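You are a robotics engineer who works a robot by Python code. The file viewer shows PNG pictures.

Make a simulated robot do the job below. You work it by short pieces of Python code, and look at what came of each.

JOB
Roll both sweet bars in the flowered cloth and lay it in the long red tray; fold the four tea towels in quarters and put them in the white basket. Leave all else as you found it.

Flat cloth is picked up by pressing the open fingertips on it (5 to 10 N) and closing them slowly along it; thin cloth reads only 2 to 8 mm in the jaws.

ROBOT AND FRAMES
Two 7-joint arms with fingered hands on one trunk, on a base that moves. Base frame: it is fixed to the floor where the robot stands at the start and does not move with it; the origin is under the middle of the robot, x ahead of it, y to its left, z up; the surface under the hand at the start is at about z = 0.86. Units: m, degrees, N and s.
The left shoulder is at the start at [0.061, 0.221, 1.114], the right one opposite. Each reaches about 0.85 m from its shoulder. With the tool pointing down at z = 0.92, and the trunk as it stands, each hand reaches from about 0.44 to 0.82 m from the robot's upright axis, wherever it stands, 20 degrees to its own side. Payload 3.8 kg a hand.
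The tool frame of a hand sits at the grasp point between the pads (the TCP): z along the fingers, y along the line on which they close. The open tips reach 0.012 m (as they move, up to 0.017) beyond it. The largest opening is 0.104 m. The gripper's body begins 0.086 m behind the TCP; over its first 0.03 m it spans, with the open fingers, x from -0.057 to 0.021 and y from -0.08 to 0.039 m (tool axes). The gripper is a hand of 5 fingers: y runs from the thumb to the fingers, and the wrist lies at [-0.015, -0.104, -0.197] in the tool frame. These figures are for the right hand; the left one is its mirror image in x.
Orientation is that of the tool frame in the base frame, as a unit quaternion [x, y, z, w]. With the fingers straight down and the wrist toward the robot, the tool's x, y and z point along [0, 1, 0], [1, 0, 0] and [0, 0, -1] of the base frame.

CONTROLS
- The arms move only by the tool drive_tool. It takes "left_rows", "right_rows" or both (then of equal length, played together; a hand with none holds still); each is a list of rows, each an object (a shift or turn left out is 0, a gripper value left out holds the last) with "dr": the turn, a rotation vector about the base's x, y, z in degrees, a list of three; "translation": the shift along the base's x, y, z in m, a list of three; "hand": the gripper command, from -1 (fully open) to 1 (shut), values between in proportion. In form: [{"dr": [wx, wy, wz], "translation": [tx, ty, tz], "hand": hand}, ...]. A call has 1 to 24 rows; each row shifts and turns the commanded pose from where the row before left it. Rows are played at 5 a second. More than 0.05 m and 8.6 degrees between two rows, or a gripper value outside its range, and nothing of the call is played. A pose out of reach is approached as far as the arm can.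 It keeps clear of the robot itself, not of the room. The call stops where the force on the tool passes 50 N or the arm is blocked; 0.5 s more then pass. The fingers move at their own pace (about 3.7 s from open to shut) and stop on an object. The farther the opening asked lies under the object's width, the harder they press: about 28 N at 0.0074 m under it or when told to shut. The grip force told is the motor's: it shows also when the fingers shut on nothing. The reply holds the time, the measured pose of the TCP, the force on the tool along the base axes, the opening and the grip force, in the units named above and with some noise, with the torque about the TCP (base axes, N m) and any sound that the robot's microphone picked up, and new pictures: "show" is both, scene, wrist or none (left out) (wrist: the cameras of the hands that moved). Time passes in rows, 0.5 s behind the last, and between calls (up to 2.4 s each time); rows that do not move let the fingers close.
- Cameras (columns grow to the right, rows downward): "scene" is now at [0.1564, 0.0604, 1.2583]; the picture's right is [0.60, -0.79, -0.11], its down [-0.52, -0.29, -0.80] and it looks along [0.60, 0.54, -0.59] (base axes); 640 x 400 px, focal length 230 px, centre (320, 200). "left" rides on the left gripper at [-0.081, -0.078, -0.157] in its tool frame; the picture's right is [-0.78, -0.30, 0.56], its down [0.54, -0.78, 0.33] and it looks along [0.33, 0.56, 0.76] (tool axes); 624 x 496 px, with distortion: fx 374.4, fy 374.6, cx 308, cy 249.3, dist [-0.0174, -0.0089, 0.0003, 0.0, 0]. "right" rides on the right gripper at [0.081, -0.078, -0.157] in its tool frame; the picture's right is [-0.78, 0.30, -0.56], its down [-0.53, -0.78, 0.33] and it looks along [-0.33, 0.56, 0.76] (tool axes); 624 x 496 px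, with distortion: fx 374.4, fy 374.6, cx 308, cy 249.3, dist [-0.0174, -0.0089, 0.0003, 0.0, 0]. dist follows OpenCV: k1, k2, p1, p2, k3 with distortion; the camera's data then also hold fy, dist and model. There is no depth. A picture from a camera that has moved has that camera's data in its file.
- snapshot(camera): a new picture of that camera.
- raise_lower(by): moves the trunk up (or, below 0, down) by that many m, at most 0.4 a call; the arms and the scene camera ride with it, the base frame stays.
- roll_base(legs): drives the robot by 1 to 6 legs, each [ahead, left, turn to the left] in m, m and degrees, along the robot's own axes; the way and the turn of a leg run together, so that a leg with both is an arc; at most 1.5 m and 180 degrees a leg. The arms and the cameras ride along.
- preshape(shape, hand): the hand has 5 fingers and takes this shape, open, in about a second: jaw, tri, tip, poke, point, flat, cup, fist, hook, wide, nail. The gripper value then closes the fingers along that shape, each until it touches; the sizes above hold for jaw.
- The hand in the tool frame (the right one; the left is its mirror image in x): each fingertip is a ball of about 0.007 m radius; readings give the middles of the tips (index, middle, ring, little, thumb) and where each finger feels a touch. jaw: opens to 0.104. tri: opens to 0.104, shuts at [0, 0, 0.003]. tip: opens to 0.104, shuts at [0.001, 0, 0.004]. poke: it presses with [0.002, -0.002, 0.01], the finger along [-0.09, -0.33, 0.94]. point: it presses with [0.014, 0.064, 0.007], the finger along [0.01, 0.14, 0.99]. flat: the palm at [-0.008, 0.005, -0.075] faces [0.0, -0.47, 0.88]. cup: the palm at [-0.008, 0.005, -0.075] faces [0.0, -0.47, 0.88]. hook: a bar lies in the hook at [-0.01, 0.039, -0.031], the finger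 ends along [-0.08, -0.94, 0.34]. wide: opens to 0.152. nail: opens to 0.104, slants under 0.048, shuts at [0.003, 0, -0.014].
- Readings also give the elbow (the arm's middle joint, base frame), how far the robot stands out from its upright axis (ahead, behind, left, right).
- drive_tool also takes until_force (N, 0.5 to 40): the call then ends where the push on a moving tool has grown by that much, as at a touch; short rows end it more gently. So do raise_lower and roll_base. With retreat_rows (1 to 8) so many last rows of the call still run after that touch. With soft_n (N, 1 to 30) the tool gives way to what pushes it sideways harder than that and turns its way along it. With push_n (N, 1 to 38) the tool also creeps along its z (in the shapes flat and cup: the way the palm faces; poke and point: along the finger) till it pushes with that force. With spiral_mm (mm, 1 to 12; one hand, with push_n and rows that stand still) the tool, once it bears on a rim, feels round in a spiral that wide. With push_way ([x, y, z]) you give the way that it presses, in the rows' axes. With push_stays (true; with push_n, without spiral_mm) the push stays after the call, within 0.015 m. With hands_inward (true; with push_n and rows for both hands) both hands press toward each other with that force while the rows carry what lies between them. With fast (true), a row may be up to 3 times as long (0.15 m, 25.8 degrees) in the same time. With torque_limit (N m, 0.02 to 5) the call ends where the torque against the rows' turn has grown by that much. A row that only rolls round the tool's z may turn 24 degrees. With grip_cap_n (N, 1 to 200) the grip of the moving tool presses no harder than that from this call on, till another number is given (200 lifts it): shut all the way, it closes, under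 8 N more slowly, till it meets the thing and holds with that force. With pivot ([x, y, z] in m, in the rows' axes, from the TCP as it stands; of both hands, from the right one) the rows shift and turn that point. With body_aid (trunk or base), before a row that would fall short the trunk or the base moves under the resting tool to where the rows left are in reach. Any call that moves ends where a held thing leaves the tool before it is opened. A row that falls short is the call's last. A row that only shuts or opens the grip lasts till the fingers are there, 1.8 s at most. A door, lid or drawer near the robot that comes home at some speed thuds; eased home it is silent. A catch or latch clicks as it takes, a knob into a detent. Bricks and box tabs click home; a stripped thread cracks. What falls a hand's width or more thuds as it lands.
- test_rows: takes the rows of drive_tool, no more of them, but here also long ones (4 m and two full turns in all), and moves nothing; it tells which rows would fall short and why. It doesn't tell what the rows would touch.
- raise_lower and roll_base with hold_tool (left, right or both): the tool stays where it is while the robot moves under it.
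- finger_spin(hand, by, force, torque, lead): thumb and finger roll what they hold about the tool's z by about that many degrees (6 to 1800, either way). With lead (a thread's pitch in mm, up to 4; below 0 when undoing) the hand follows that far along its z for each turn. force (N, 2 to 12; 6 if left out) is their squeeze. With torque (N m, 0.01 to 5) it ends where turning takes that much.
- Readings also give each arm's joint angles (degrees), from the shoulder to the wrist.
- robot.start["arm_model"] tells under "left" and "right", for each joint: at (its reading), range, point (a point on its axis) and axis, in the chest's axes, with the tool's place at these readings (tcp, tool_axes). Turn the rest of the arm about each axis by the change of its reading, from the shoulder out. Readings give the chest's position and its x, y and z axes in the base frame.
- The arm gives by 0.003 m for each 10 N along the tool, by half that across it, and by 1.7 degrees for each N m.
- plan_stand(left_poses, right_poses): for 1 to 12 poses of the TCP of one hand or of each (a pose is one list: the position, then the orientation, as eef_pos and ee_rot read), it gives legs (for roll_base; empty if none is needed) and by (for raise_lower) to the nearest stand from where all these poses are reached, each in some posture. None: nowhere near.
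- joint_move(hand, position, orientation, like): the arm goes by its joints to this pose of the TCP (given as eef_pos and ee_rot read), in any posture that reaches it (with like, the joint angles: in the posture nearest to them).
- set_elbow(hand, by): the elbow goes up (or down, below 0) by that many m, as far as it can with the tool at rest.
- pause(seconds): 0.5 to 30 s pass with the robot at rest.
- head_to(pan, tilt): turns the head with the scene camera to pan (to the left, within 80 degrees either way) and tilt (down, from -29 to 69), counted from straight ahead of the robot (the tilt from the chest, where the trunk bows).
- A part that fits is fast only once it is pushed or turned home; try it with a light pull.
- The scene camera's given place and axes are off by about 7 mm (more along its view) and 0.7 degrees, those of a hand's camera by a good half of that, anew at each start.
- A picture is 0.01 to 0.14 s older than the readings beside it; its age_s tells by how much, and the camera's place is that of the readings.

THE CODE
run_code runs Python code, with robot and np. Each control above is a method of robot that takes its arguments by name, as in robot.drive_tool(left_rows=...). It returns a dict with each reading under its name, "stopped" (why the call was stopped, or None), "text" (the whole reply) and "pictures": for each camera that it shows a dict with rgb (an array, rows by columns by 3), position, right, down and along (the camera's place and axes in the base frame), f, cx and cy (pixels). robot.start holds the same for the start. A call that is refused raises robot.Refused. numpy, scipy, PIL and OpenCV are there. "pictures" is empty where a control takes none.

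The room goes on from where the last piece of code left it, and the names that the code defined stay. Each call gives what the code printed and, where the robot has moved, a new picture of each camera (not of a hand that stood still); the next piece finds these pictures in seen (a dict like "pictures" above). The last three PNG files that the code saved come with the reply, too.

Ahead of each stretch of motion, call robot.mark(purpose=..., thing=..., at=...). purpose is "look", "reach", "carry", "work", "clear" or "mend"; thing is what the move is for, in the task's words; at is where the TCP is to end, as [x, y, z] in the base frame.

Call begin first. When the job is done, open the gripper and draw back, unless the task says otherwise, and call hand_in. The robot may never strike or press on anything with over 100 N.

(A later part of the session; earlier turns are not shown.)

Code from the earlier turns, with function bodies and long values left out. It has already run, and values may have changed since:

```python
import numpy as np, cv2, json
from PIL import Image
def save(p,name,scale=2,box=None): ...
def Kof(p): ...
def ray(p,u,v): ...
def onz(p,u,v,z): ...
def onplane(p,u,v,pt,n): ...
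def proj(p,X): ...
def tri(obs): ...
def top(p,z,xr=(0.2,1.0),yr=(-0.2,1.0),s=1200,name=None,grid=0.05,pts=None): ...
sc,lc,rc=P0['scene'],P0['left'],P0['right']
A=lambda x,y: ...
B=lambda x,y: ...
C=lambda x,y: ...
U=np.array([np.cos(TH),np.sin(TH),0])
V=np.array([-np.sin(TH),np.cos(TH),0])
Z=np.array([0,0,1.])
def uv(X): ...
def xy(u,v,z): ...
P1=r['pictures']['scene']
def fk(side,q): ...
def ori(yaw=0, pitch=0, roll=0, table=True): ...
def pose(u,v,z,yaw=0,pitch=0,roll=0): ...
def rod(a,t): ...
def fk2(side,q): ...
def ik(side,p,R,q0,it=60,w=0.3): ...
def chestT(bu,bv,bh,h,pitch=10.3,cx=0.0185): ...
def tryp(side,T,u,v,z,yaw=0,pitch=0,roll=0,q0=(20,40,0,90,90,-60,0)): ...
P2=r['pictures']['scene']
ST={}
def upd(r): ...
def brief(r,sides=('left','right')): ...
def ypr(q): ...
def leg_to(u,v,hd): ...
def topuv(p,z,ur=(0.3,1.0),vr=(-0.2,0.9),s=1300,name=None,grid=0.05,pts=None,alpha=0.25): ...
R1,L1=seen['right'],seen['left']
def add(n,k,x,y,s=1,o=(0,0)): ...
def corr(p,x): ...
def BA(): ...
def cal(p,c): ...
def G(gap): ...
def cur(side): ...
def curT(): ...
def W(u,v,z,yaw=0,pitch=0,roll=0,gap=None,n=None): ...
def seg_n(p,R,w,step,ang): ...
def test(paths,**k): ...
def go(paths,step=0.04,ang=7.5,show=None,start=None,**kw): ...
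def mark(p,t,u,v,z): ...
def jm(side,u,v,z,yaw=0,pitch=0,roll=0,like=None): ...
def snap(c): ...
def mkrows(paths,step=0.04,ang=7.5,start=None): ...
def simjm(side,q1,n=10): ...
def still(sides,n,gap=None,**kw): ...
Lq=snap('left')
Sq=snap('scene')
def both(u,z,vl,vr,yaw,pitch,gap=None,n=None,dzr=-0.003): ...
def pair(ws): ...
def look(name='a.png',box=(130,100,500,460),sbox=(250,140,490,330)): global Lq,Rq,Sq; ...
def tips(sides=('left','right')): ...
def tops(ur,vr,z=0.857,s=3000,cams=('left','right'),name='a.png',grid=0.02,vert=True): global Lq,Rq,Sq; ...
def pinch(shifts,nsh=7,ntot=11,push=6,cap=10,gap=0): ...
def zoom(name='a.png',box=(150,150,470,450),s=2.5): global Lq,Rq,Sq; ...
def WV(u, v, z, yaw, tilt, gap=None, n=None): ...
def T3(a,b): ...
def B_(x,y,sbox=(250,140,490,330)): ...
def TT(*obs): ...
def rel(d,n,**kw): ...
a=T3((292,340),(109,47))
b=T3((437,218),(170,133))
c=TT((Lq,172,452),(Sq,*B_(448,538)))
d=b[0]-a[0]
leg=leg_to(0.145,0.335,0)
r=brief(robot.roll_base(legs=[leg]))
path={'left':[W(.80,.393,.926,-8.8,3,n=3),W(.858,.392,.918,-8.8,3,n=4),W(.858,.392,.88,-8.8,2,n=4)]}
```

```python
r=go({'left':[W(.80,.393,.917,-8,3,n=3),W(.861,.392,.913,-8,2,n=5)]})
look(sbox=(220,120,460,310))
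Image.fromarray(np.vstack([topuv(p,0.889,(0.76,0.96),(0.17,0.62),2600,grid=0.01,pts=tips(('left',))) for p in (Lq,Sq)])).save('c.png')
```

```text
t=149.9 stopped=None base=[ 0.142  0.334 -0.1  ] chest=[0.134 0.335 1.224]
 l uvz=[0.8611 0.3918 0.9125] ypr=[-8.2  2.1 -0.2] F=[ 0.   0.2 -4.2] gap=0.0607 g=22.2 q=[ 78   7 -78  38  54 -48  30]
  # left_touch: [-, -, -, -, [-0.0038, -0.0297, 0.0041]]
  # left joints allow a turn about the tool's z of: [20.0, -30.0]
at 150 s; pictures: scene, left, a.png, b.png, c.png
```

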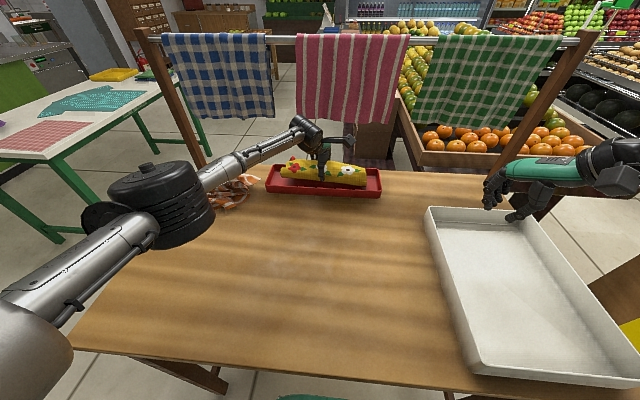

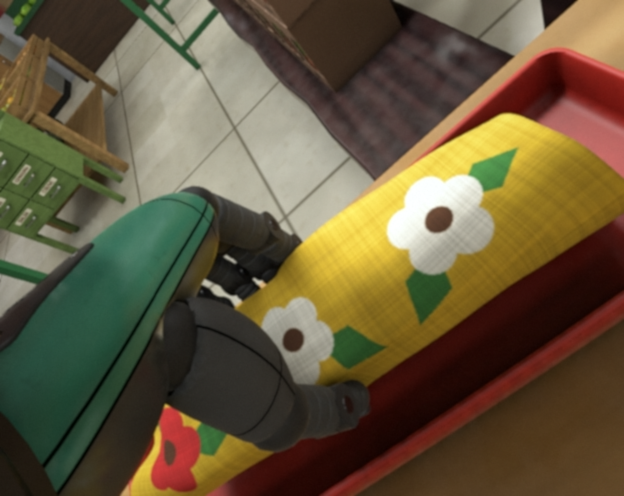

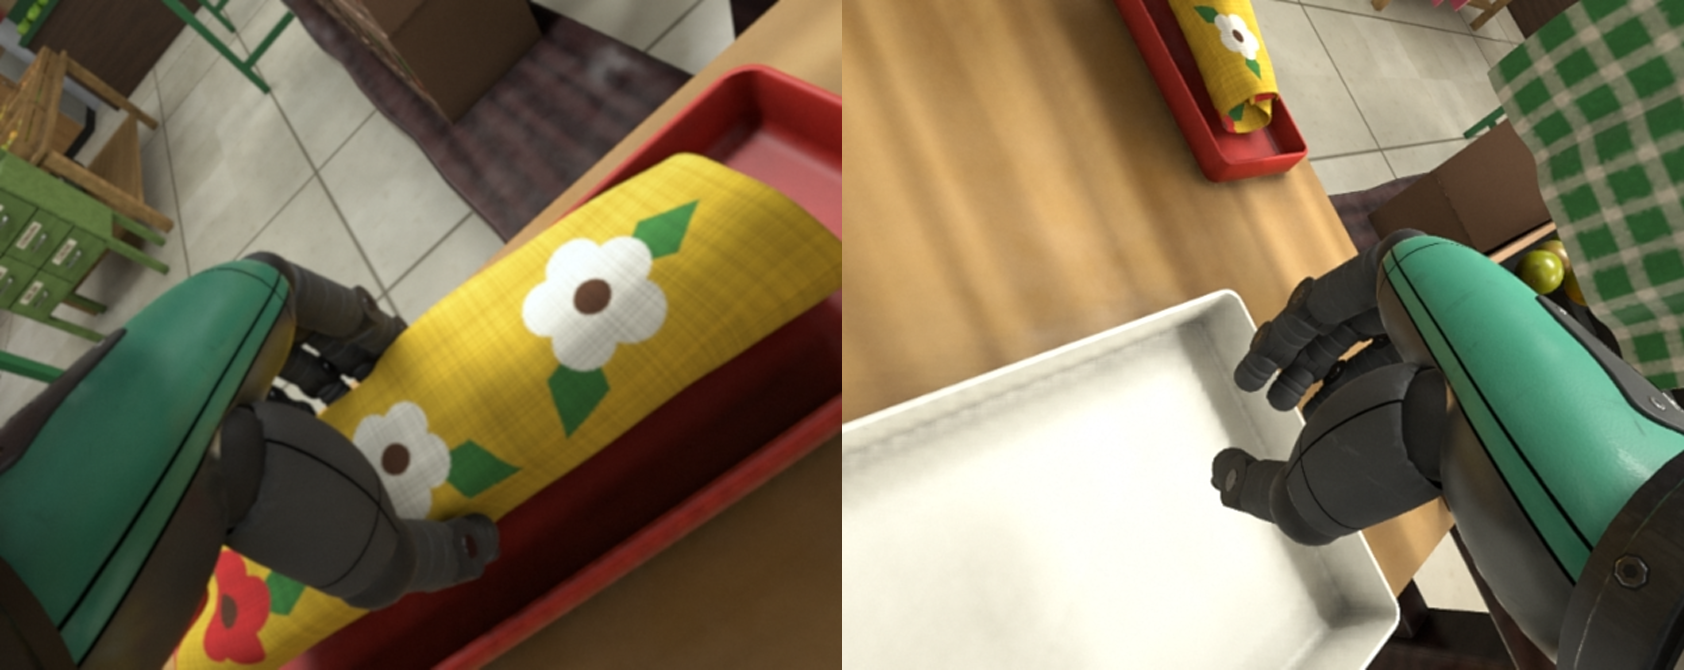

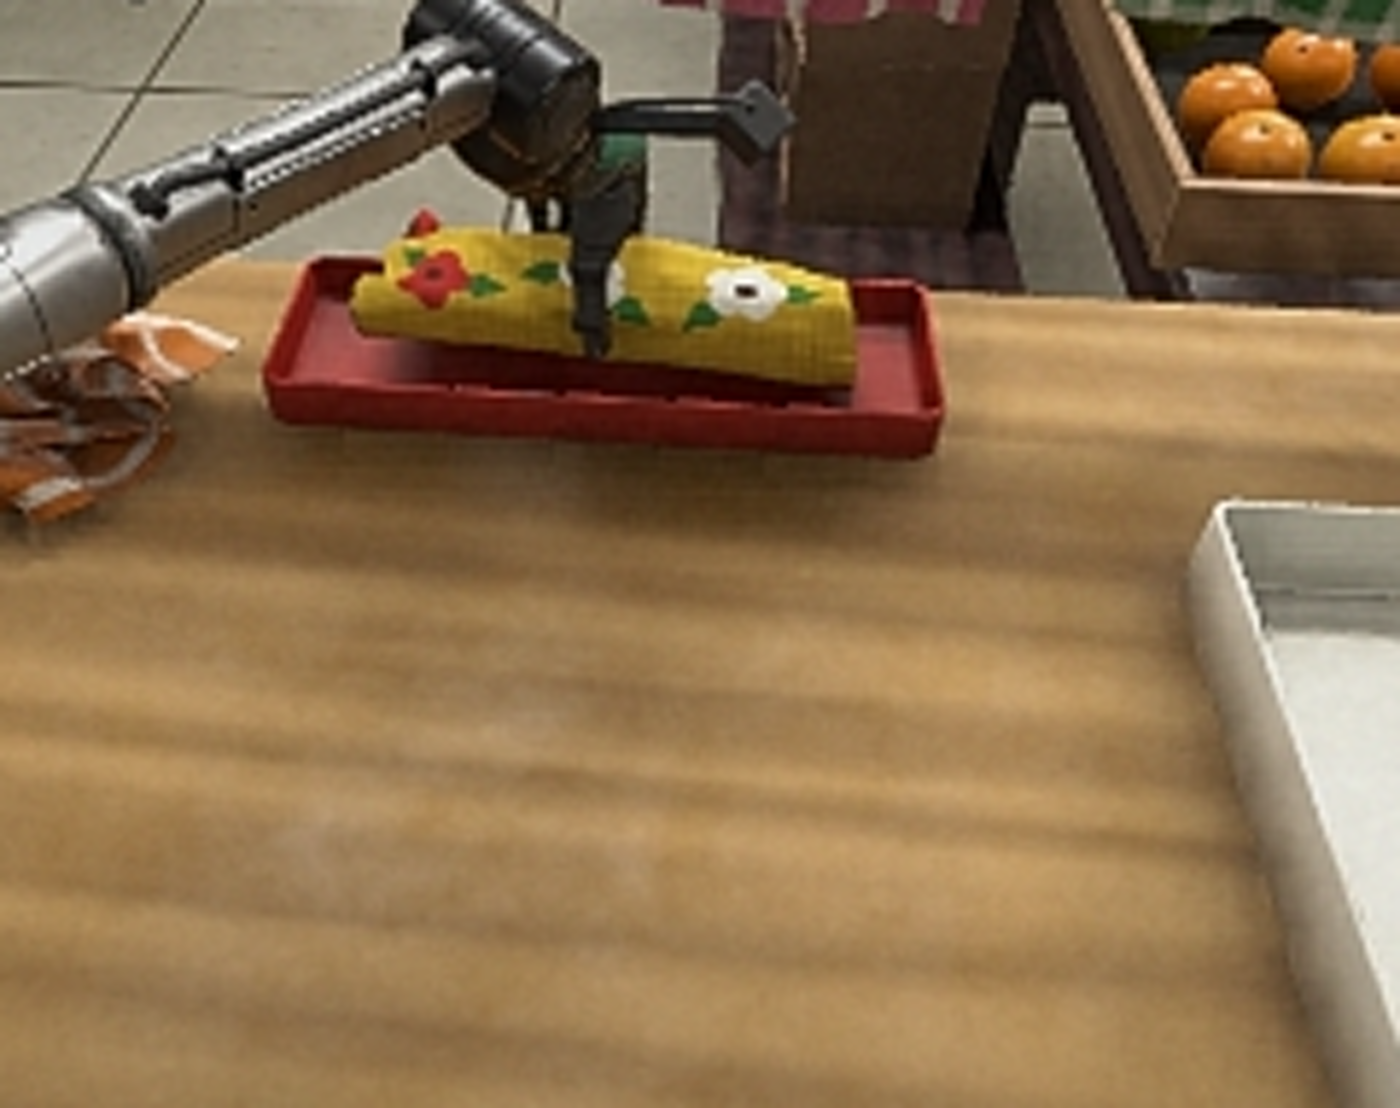

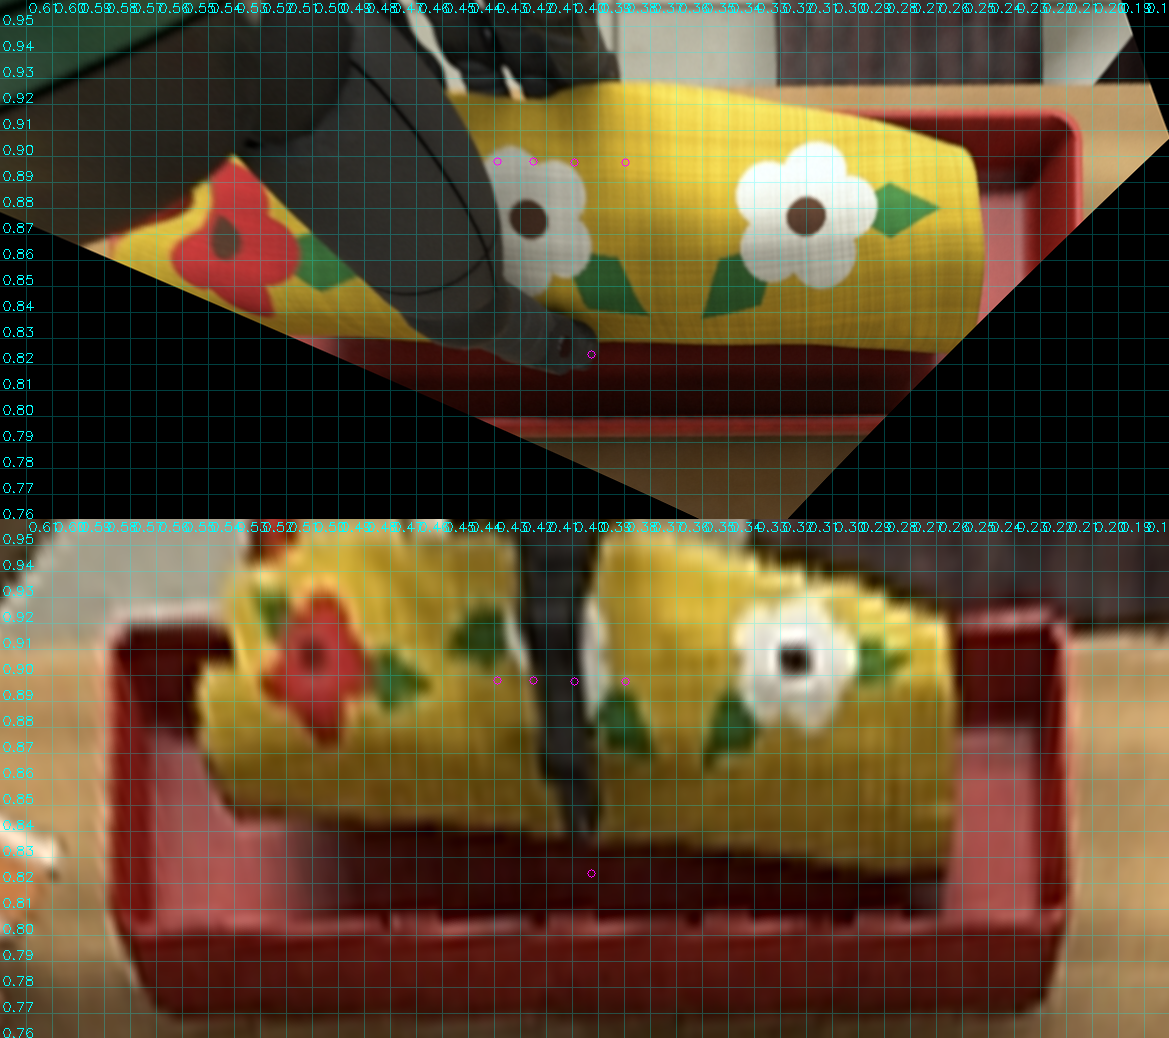

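```python
r=go({'left':[W(.859,.392,.895,-7.6,1.5,n=2)]})
r=go({'left':[W(.859,.392,.876,-7.6,1.0,n=5)]},until_force=4.5)
look(sbox=(220,120,460,310))
```

```text
t=151.3 stopped=None base=[ 0.142  0.334 -0.1  ] chest=[0.134 0.335 1.224]
 l uvz=[0.8588 0.3914 0.8952] ypr=[-7.4  1.5  0.3] F=[-0.2 -0.4 -4.3] gap=0.0607 g=21.8 q=[ 77   6 -78  36  53 -48  31]
  # left_touch: [-, -, -, -, [-0.0043, -0.0295, 0.0042]]
  # left joints allow a turn about the tool's z of: [20.0, -30.0]
t=153.3 stopped=stopped in row 5 (left hand): the force on the tool changed by as much as was asked; the commanded pose now lies on the row's line, as far along as the tool got base=[ 0.142  0.334 -0.1  ] chest=[0.134 0.336 1.224]
 l uvz=[0.8588 0.3924 0.8798] ypr=[-7.3  0.9  0. ] F=[ 0.1  0.5 -2.2] gap=0.0559 g=21.4 q=[ 76   3 -77  31  54 -46  28]
  # left_touch: [-, -, -, -, [-0.0039, -0.0294, 0.0041]]
  # left joints allow a turn about the tool's z of: [10.0, -20.0]
  # stopped in row 5 (left hand): the force on the tool changed by as much as was asked; the commanded pose now lies on the row's line, as far along as the tool got
at 153 s; pictures: scene, left, a.png, b.png
```

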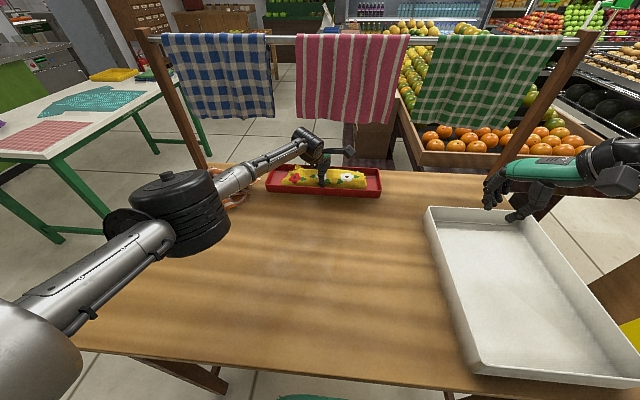

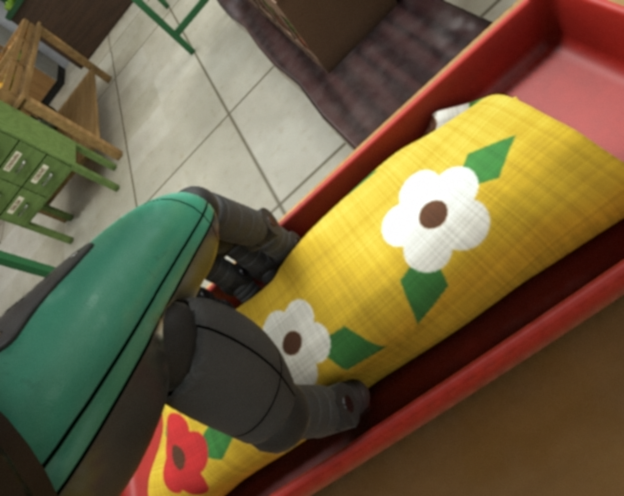

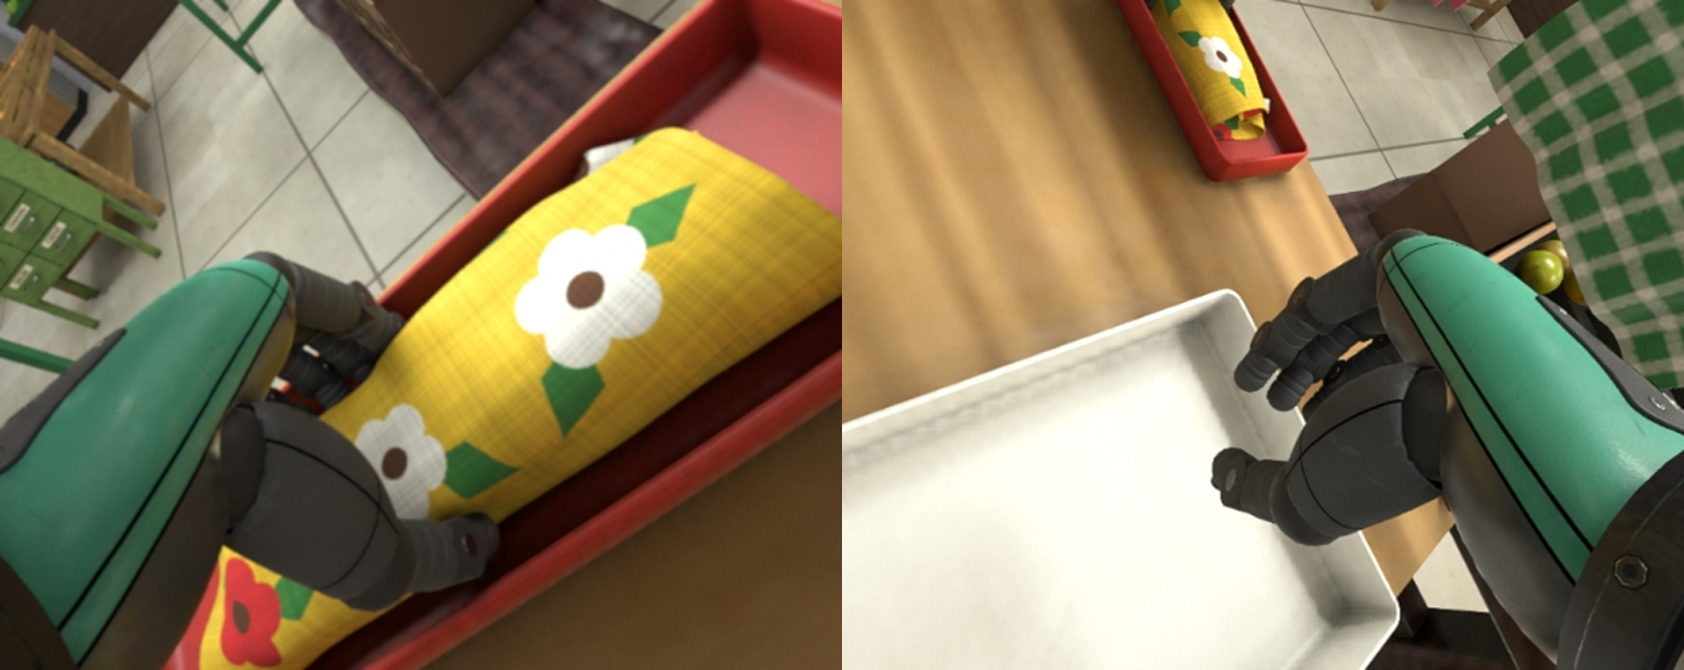

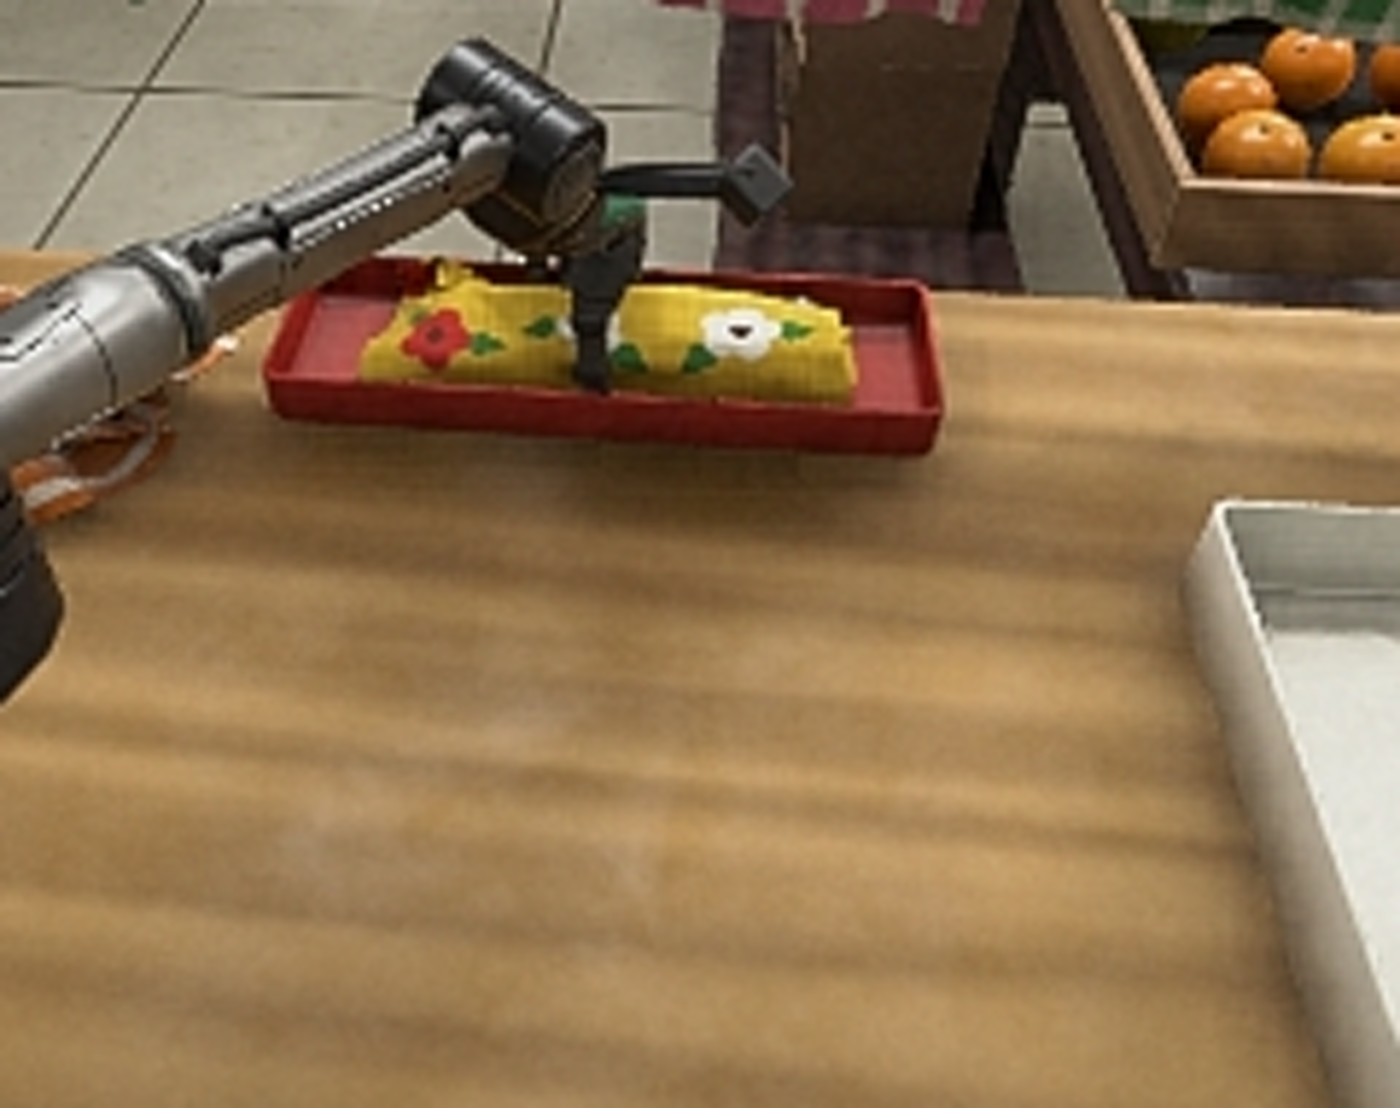

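```python
mark('clear','flowered roll',.80,.42,.97)
r=go({'left':[W(.858,.392,.8785,-7.3,1.0,n=1),W(.858,.392,.8785,-7.3,1.0,gap=.075,n=2)]})
r=go({'left':[W(.858,.392,.895,-7.3,1.0,n=2),W(.857,.392,.925,-7.3,2.0,gap=.085,n=3),W(.82,.41,.96,-10,8,n=3)]})
look(sbox=(220,120,460,310))
```

```text
t=155.2 stopped=None base=[ 0.142  0.334 -0.1  ] chest=[0.133 0.336 1.224]
 l uvz=[0.8579 0.3916 0.8806] ypr=[-7.1  0.8 -0. ] F=[0.7 0.6 4.4] gap=0.0734 g=0.2 q=[ 76   3 -77  31  54 -46  28]
  # left_mean force: [-0.25, 0.13, 3.75]
  # left_touch: [-, [0.0106, 0.0598, -0.0091], [0.0284, 0.0569, -0.0095], -, [-0.0003, -0.0518, -0.0111]]
  # right_mean force: [-0.05, -0.12, 0.09]
  # left joints allow a turn about the tool's z of: [10.0, -20.0]
t=157.9 stopped=None base=[ 0.142  0.334 -0.1  ] chest=[0.133 0.336 1.224]
 l uvz=[0.8208 0.4114 0.9579] ypr=[-10.5   8.    0. ] F=[0.1 0.2 0. ] gap=0.0851 g=0.0 q=[ 78  26 -78  72  46 -54  44]
  # left joints allow a turn about the tool's z of: [70.0, -80.0]
at 158 s; pictures: scene, left, a.png, b.png
```

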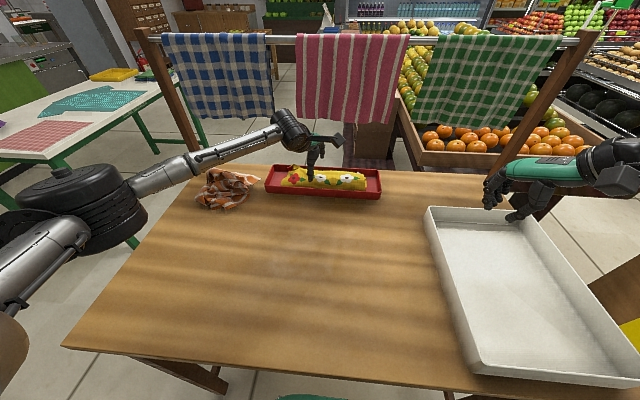

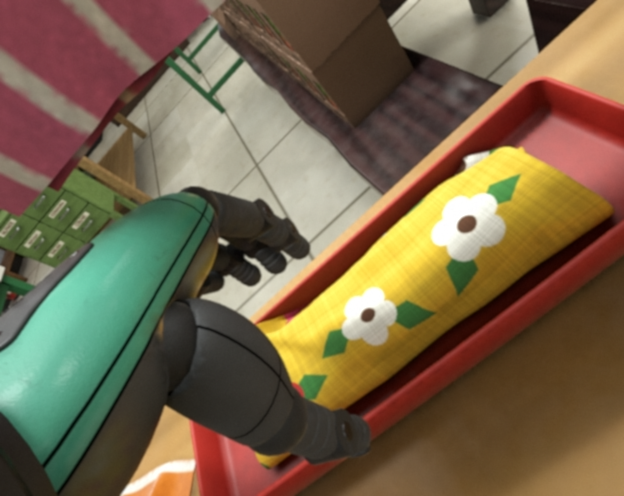

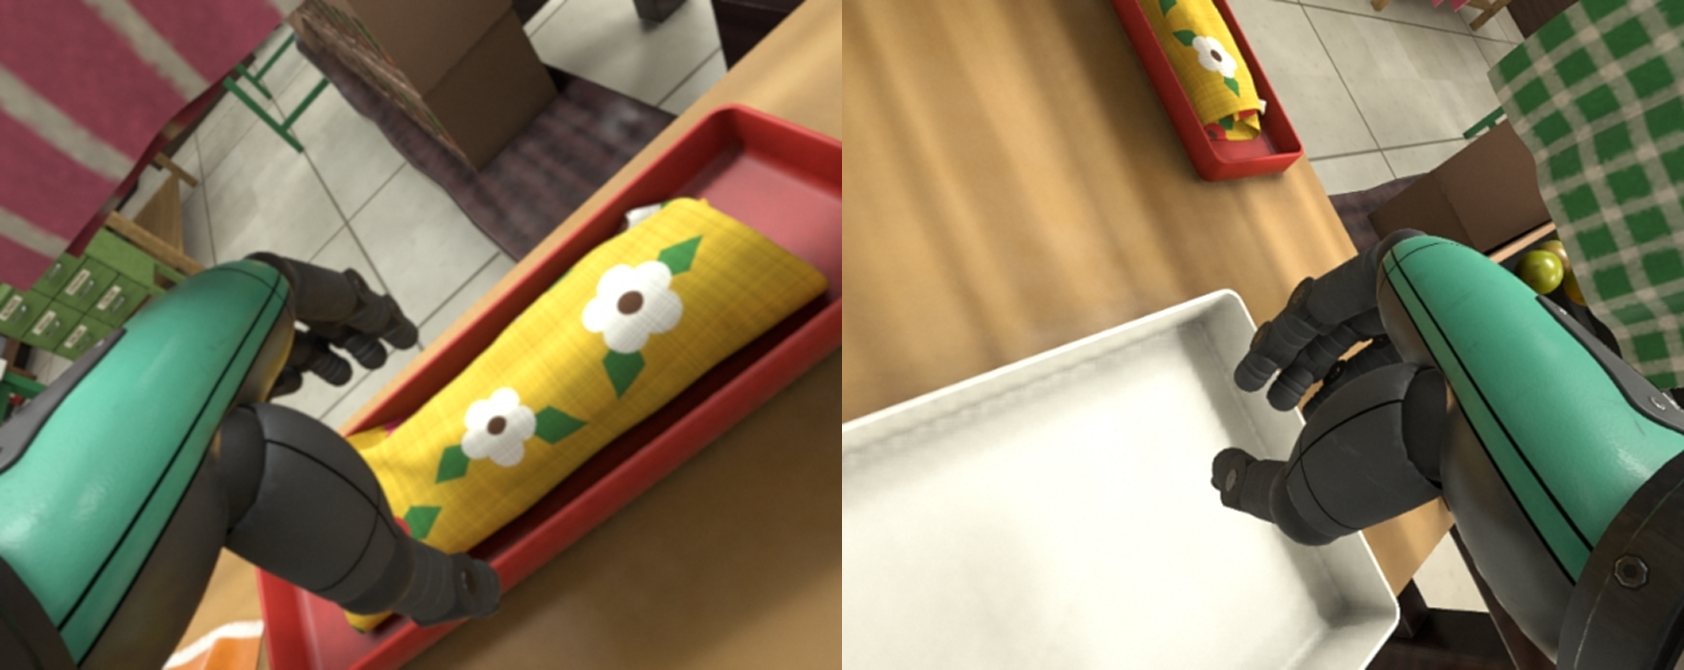

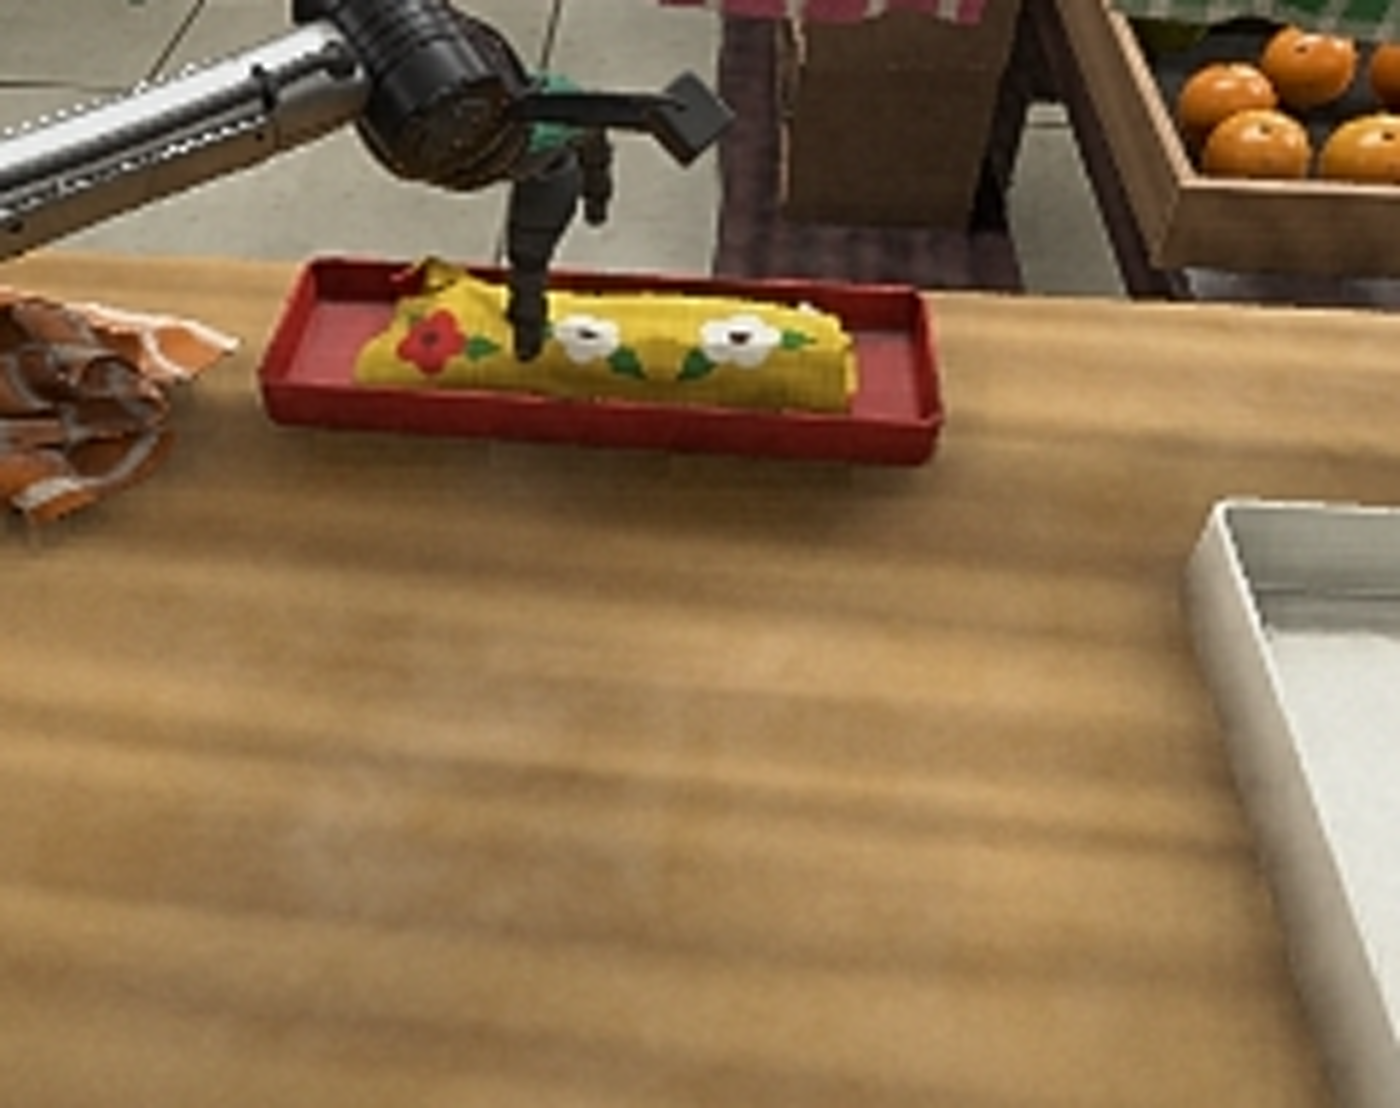

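```python
def front(p,u,vr=(-0.2,0.9),zr=(1.0,1.32),s=1400,grid=0.05,pts=None):
    H=int((zr[1]-zr[0])*s);Wd=int((vr[1]-vr[0])*s)
    zz,vv=np.meshgrid(zr[1]-np.arange(H)/s,vr[1]-np.arange(Wd)/s,indexing='ij')
    m=proj(p,u*U+vv[...,None]*V+zz[...,None]*Z).astype(np.float32)
    im=cv2.remap(np.asarray(p['rgb']),m[...,0],m[...,1],cv2.INTER_CUBIC); ov=im.copy()
    zs=np.arange(np.ceil(zr[0]/grid-1e-6)*grid,zr[1],grid);ys=np.arange(np.ceil(vr[0]/grid-1e-6)*grid,vr[1],grid)
    for x in zs: r_=int(round((zr[1]-x)*s)); cv2.line(ov,(0,r_),(Wd,r_),(0,255,255),1)
    for y in ys: c=int(round((vr[1]-y)*s)); cv2.line(ov,(c,0),(c,H),(0,255,255),1)
    im=cv2.addWeighted(im,.75,ov,.25,0)
    for x in zs: r_=int(round((zr[1]-x)*s)); cv2.putText(im,'%.2f'%x,(2,r_-2),0,0.45,(0,255,255),1)
    for y in ys: c=int(round((vr[1]-y)*s)); cv2.putText(im,'%.2f'%y,(c+2,12),0,0.45,(0,255,255),1)
    if pts is not None:
        for q in pts: cv2.circle(im,(int((vr[1]-q[1])*s),int((zr[1]-q[2])*s)),4,(255,0,255),1)
    return im
S4=Sq
Image.fromarray(np.vstack([front(p,0.905) for p in (S4,cal(sc,'scene'),cal(P2,'scene'))])).save('a.png')
Image.fromarray(np.vstack([front(p,0.905) for p in (cal(R1,'right'),cal(L1,'left'),cal(lc,'left'))])).save('b.png')
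Image.fromarray(np.hstack([topuv(p,0.912,(0.33,0.8),(-0.22,0.14),1400,grid=0.02) for p in (S4,cal(rc,'right'),cal(P1,'scene'))])).save('c.png')
```

```text
at 158 s; pictures: a.png, b.png, c.png
```

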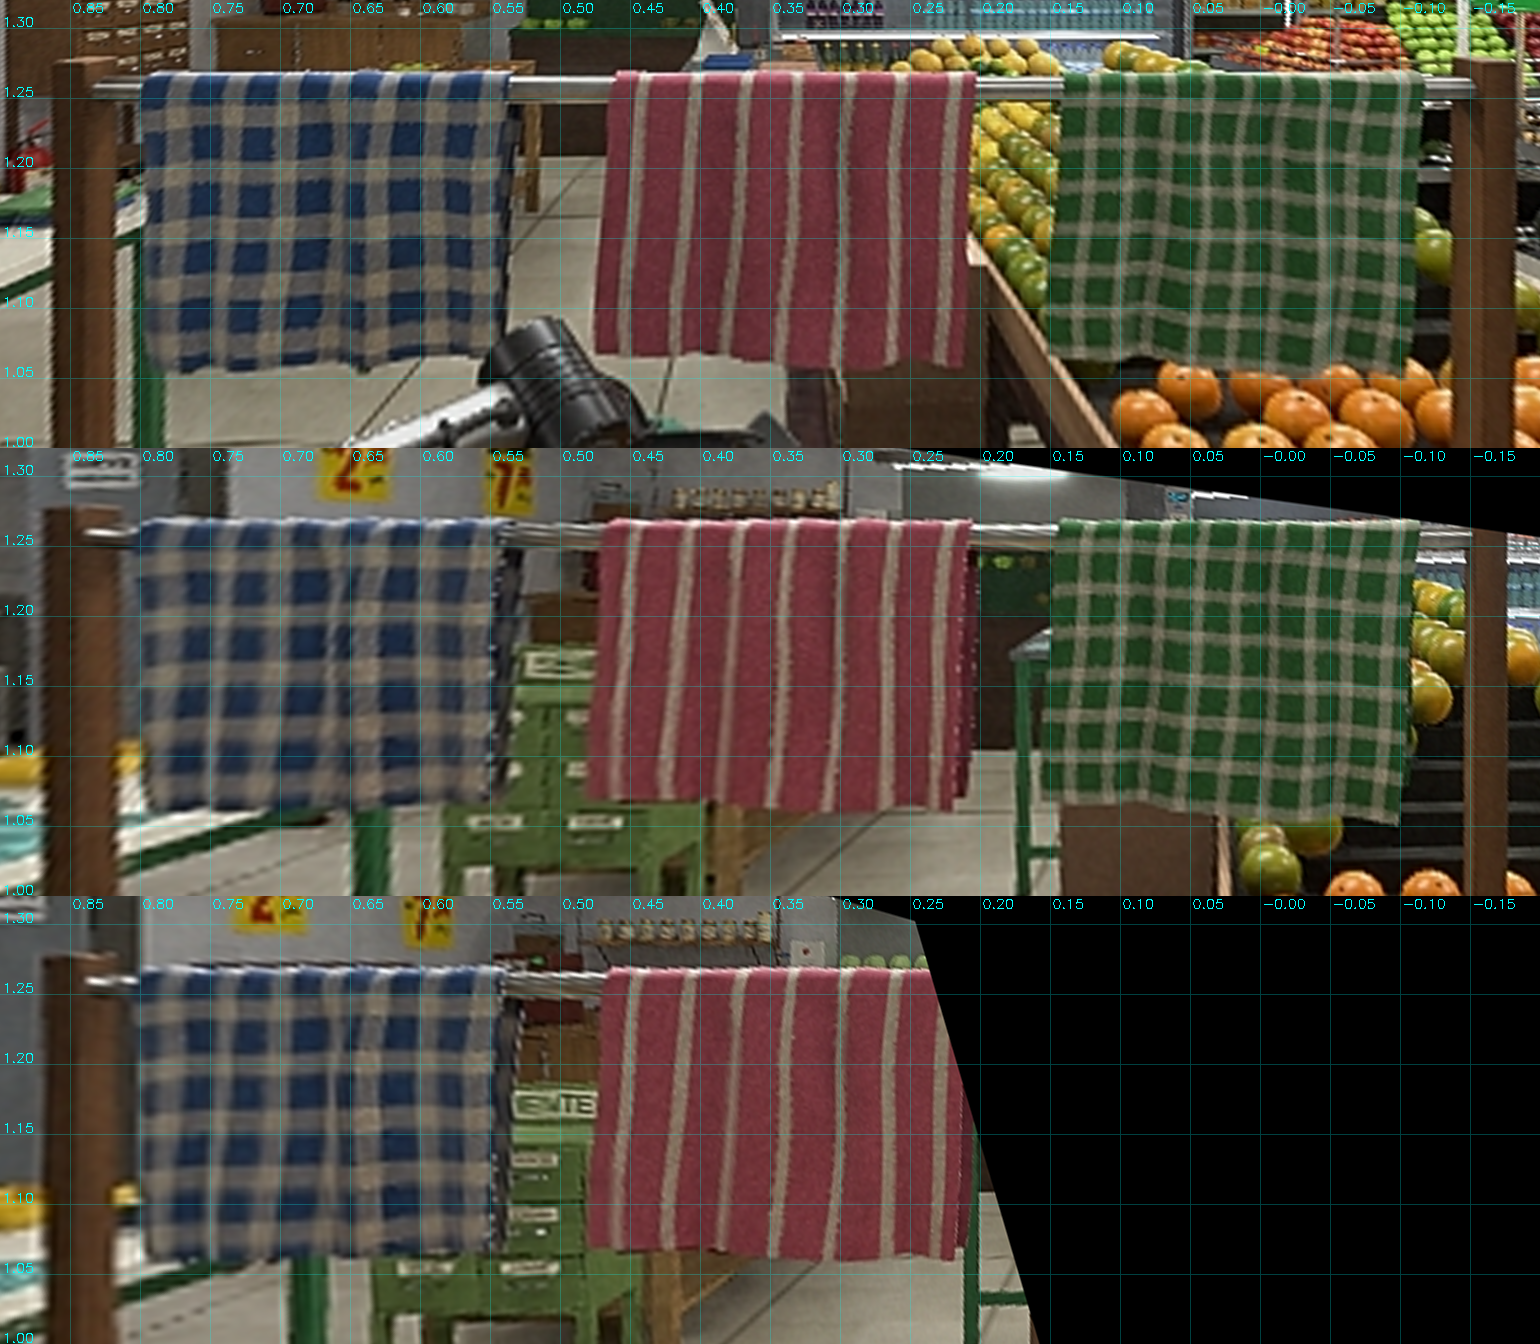

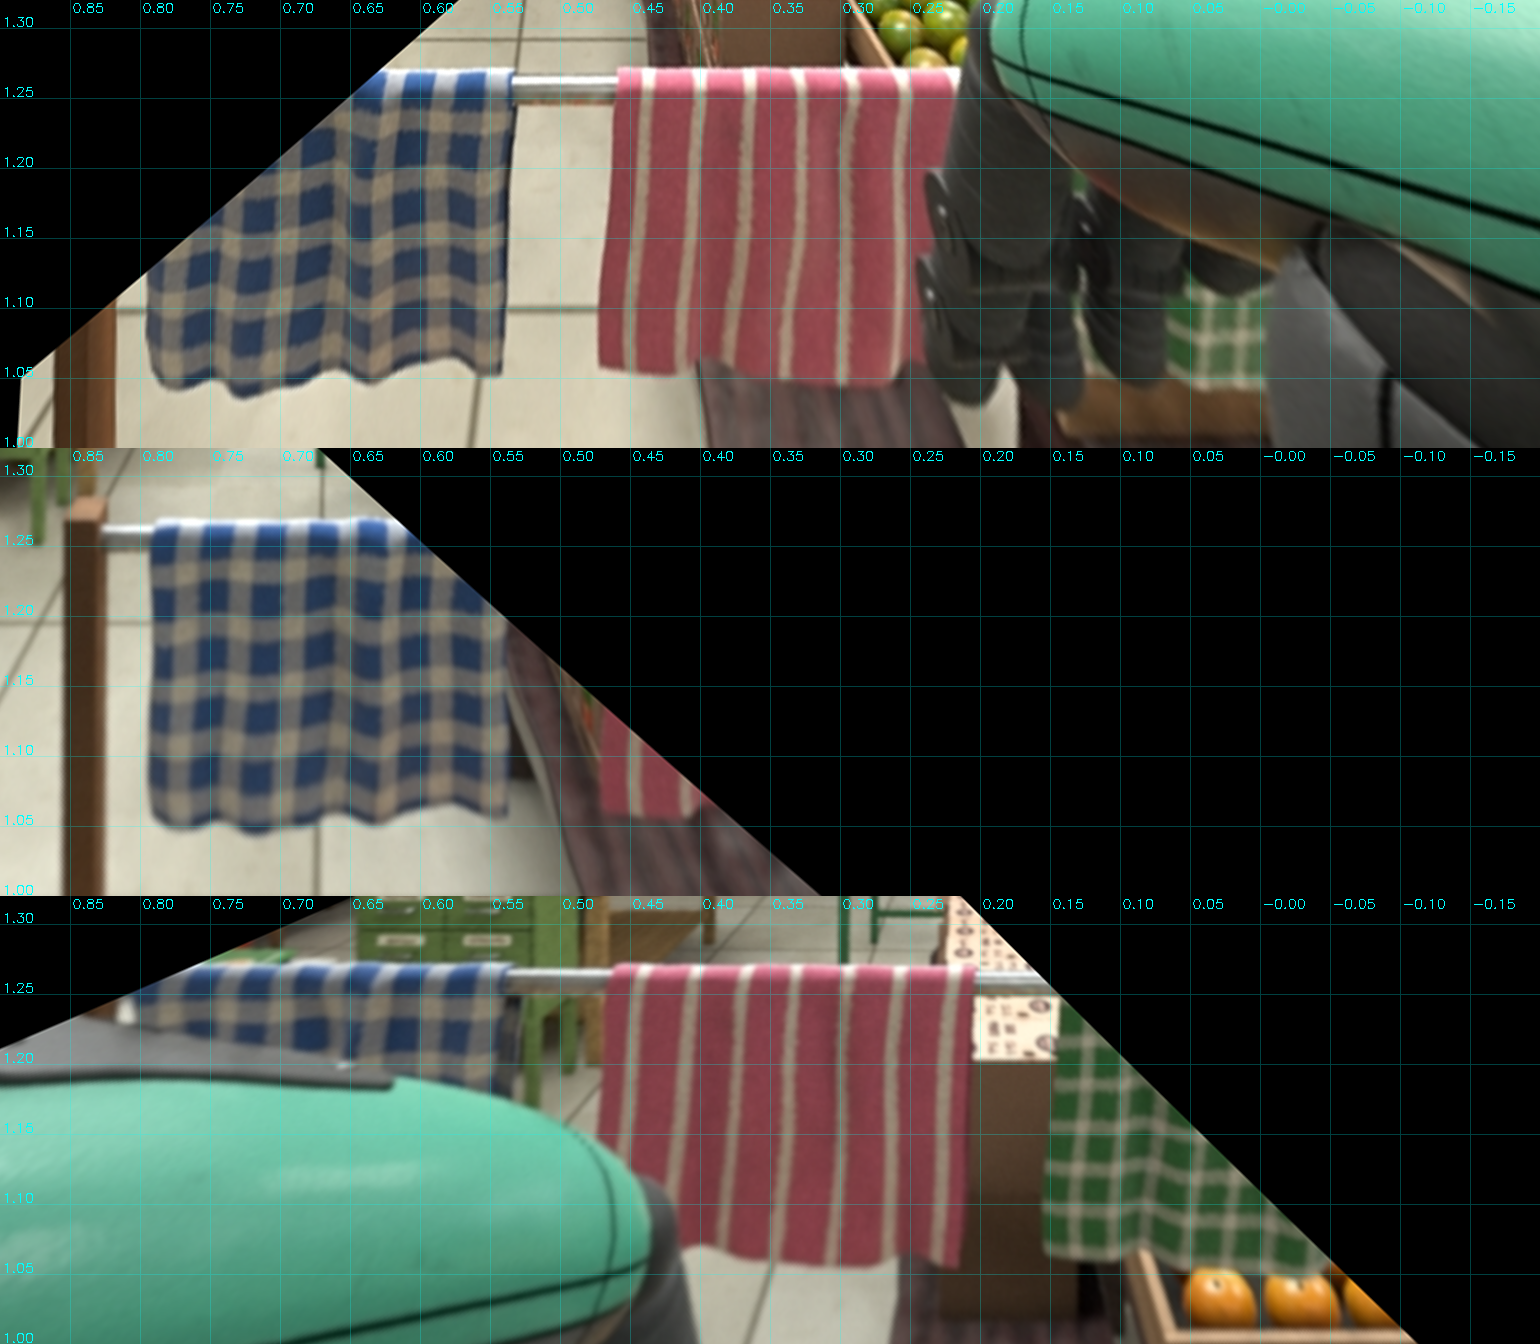

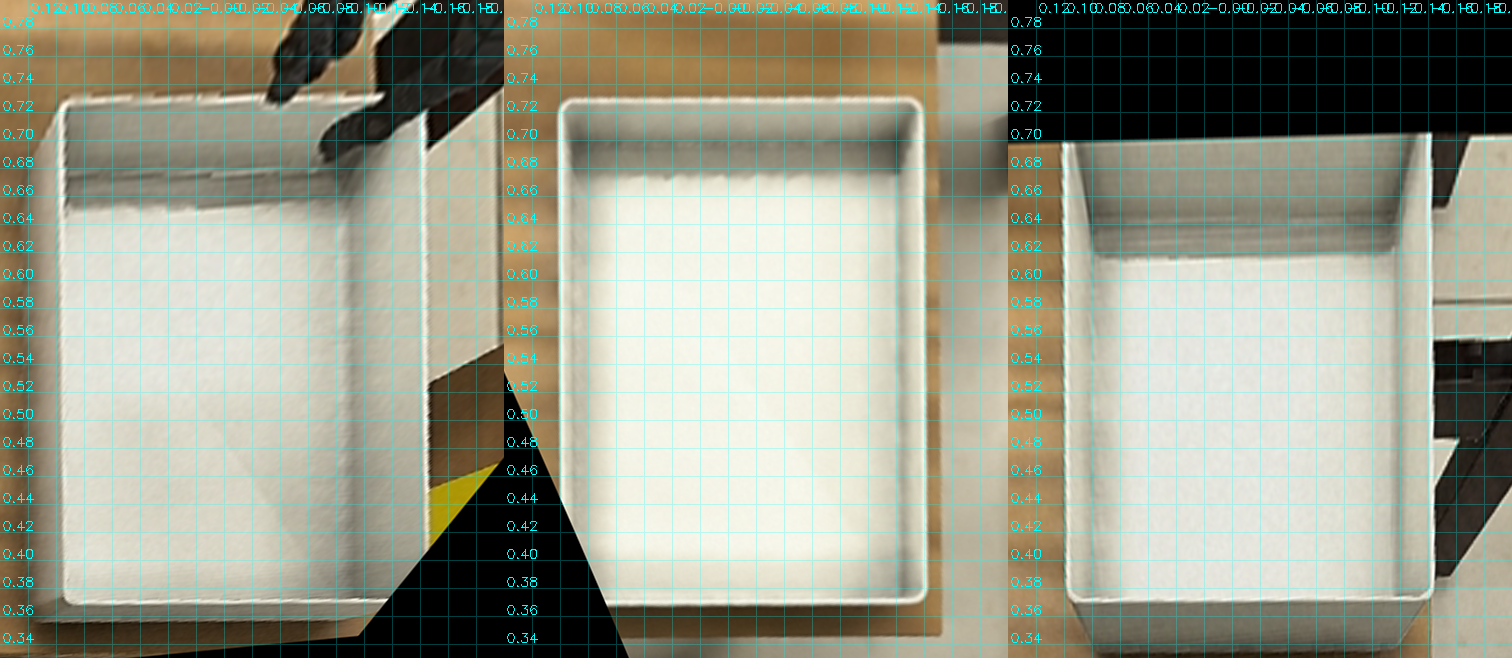

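```python
mark('reach','pink tea towel',.903,.44,1.26)
p1={'left':[WV(.77,.45,.985,-9,18,gap=.045,n=3),WV(.755,.46,1.02,-8,30,n=2)],'right':[WV(.67,.11,1.02,22,14,gap=.045,n=3),WV(.73,.17,1.02,12,28,n=2)]}
p2={'left':[WV(.77,.445,1.20,-8,30,n=5),WV(.81,.44,1.30,-8,30,n=3),WV(.878,.44,1.304,-8,30,n=3)],'right':[WV(.77,.215,1.20,8,30,n=5),WV(.81,.224,1.30,8,30,n=3),WV(.878,.224,1.304,8,30,n=3)]}
test({s:p1[s]+p2[s]+[WV(.903,.44 if s=='left' else .224,1.2605,-8 if s=='left' else 8,30,n=2)] for s in p1})
r=go(p1)
Lq=snap('left');Rq=snap('right');print(uv(Lq['position']),uv(Rq['position']))
Image.fromarray(np.vstack([front(p,0.905,(-0.15,0.82),(1.02,1.2),1600,0.02) for p in (Lq,Rq)])).save('a.png')
```

```text
18 rows: every row is in reach
left fingertips at the last pose, as now bent (base frame): [[0.841, 0.608, 1.281], [0.84, 0.625, 1.282], [0.837, 0.641, 1.287], [0.828, 0.654, 1.301], [0.753, 0.61, 1.232]]
right fingertips at the last pose, as now bent (base frame): [[0.855, 0.413, 1.266], [0.86, 0.397, 1.267], [0.864, 0.38, 1.272], [0.865, 0.366, 1.285], [0.825, 0.395, 1.248]]
t=160.1 stopped=None base=[ 0.142  0.334 -0.1  ] chest=[0.133 0.336 1.223]
 l uvz=[0.7553 0.4592 1.0188] ypr=[-9.3 30.   4.5] F=[-0.1 -0.1  0.2] gap=0.0449 g=0.1 q=[ 71  48 -77 109  12 -57  69]
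 r uvz=[0.7292 0.1703 1.02  ] ypr=[13.7 27.5 -6.5] F=[ 0.5 -1.1  0.9] gap=0.0446 g=0.0 q=[ 54  54 -57 115  18 -55  52]
  # left joints allow a turn about the tool's z of: [50.0, -90.0]
  # right joints allow a turn about the tool's z of: [90.0, -210.0]
[0.6018 0.3893 1.1107] [0.5683 0.2333 1.1131]
at 160 s; pictures: scene, right, left, a.png
```

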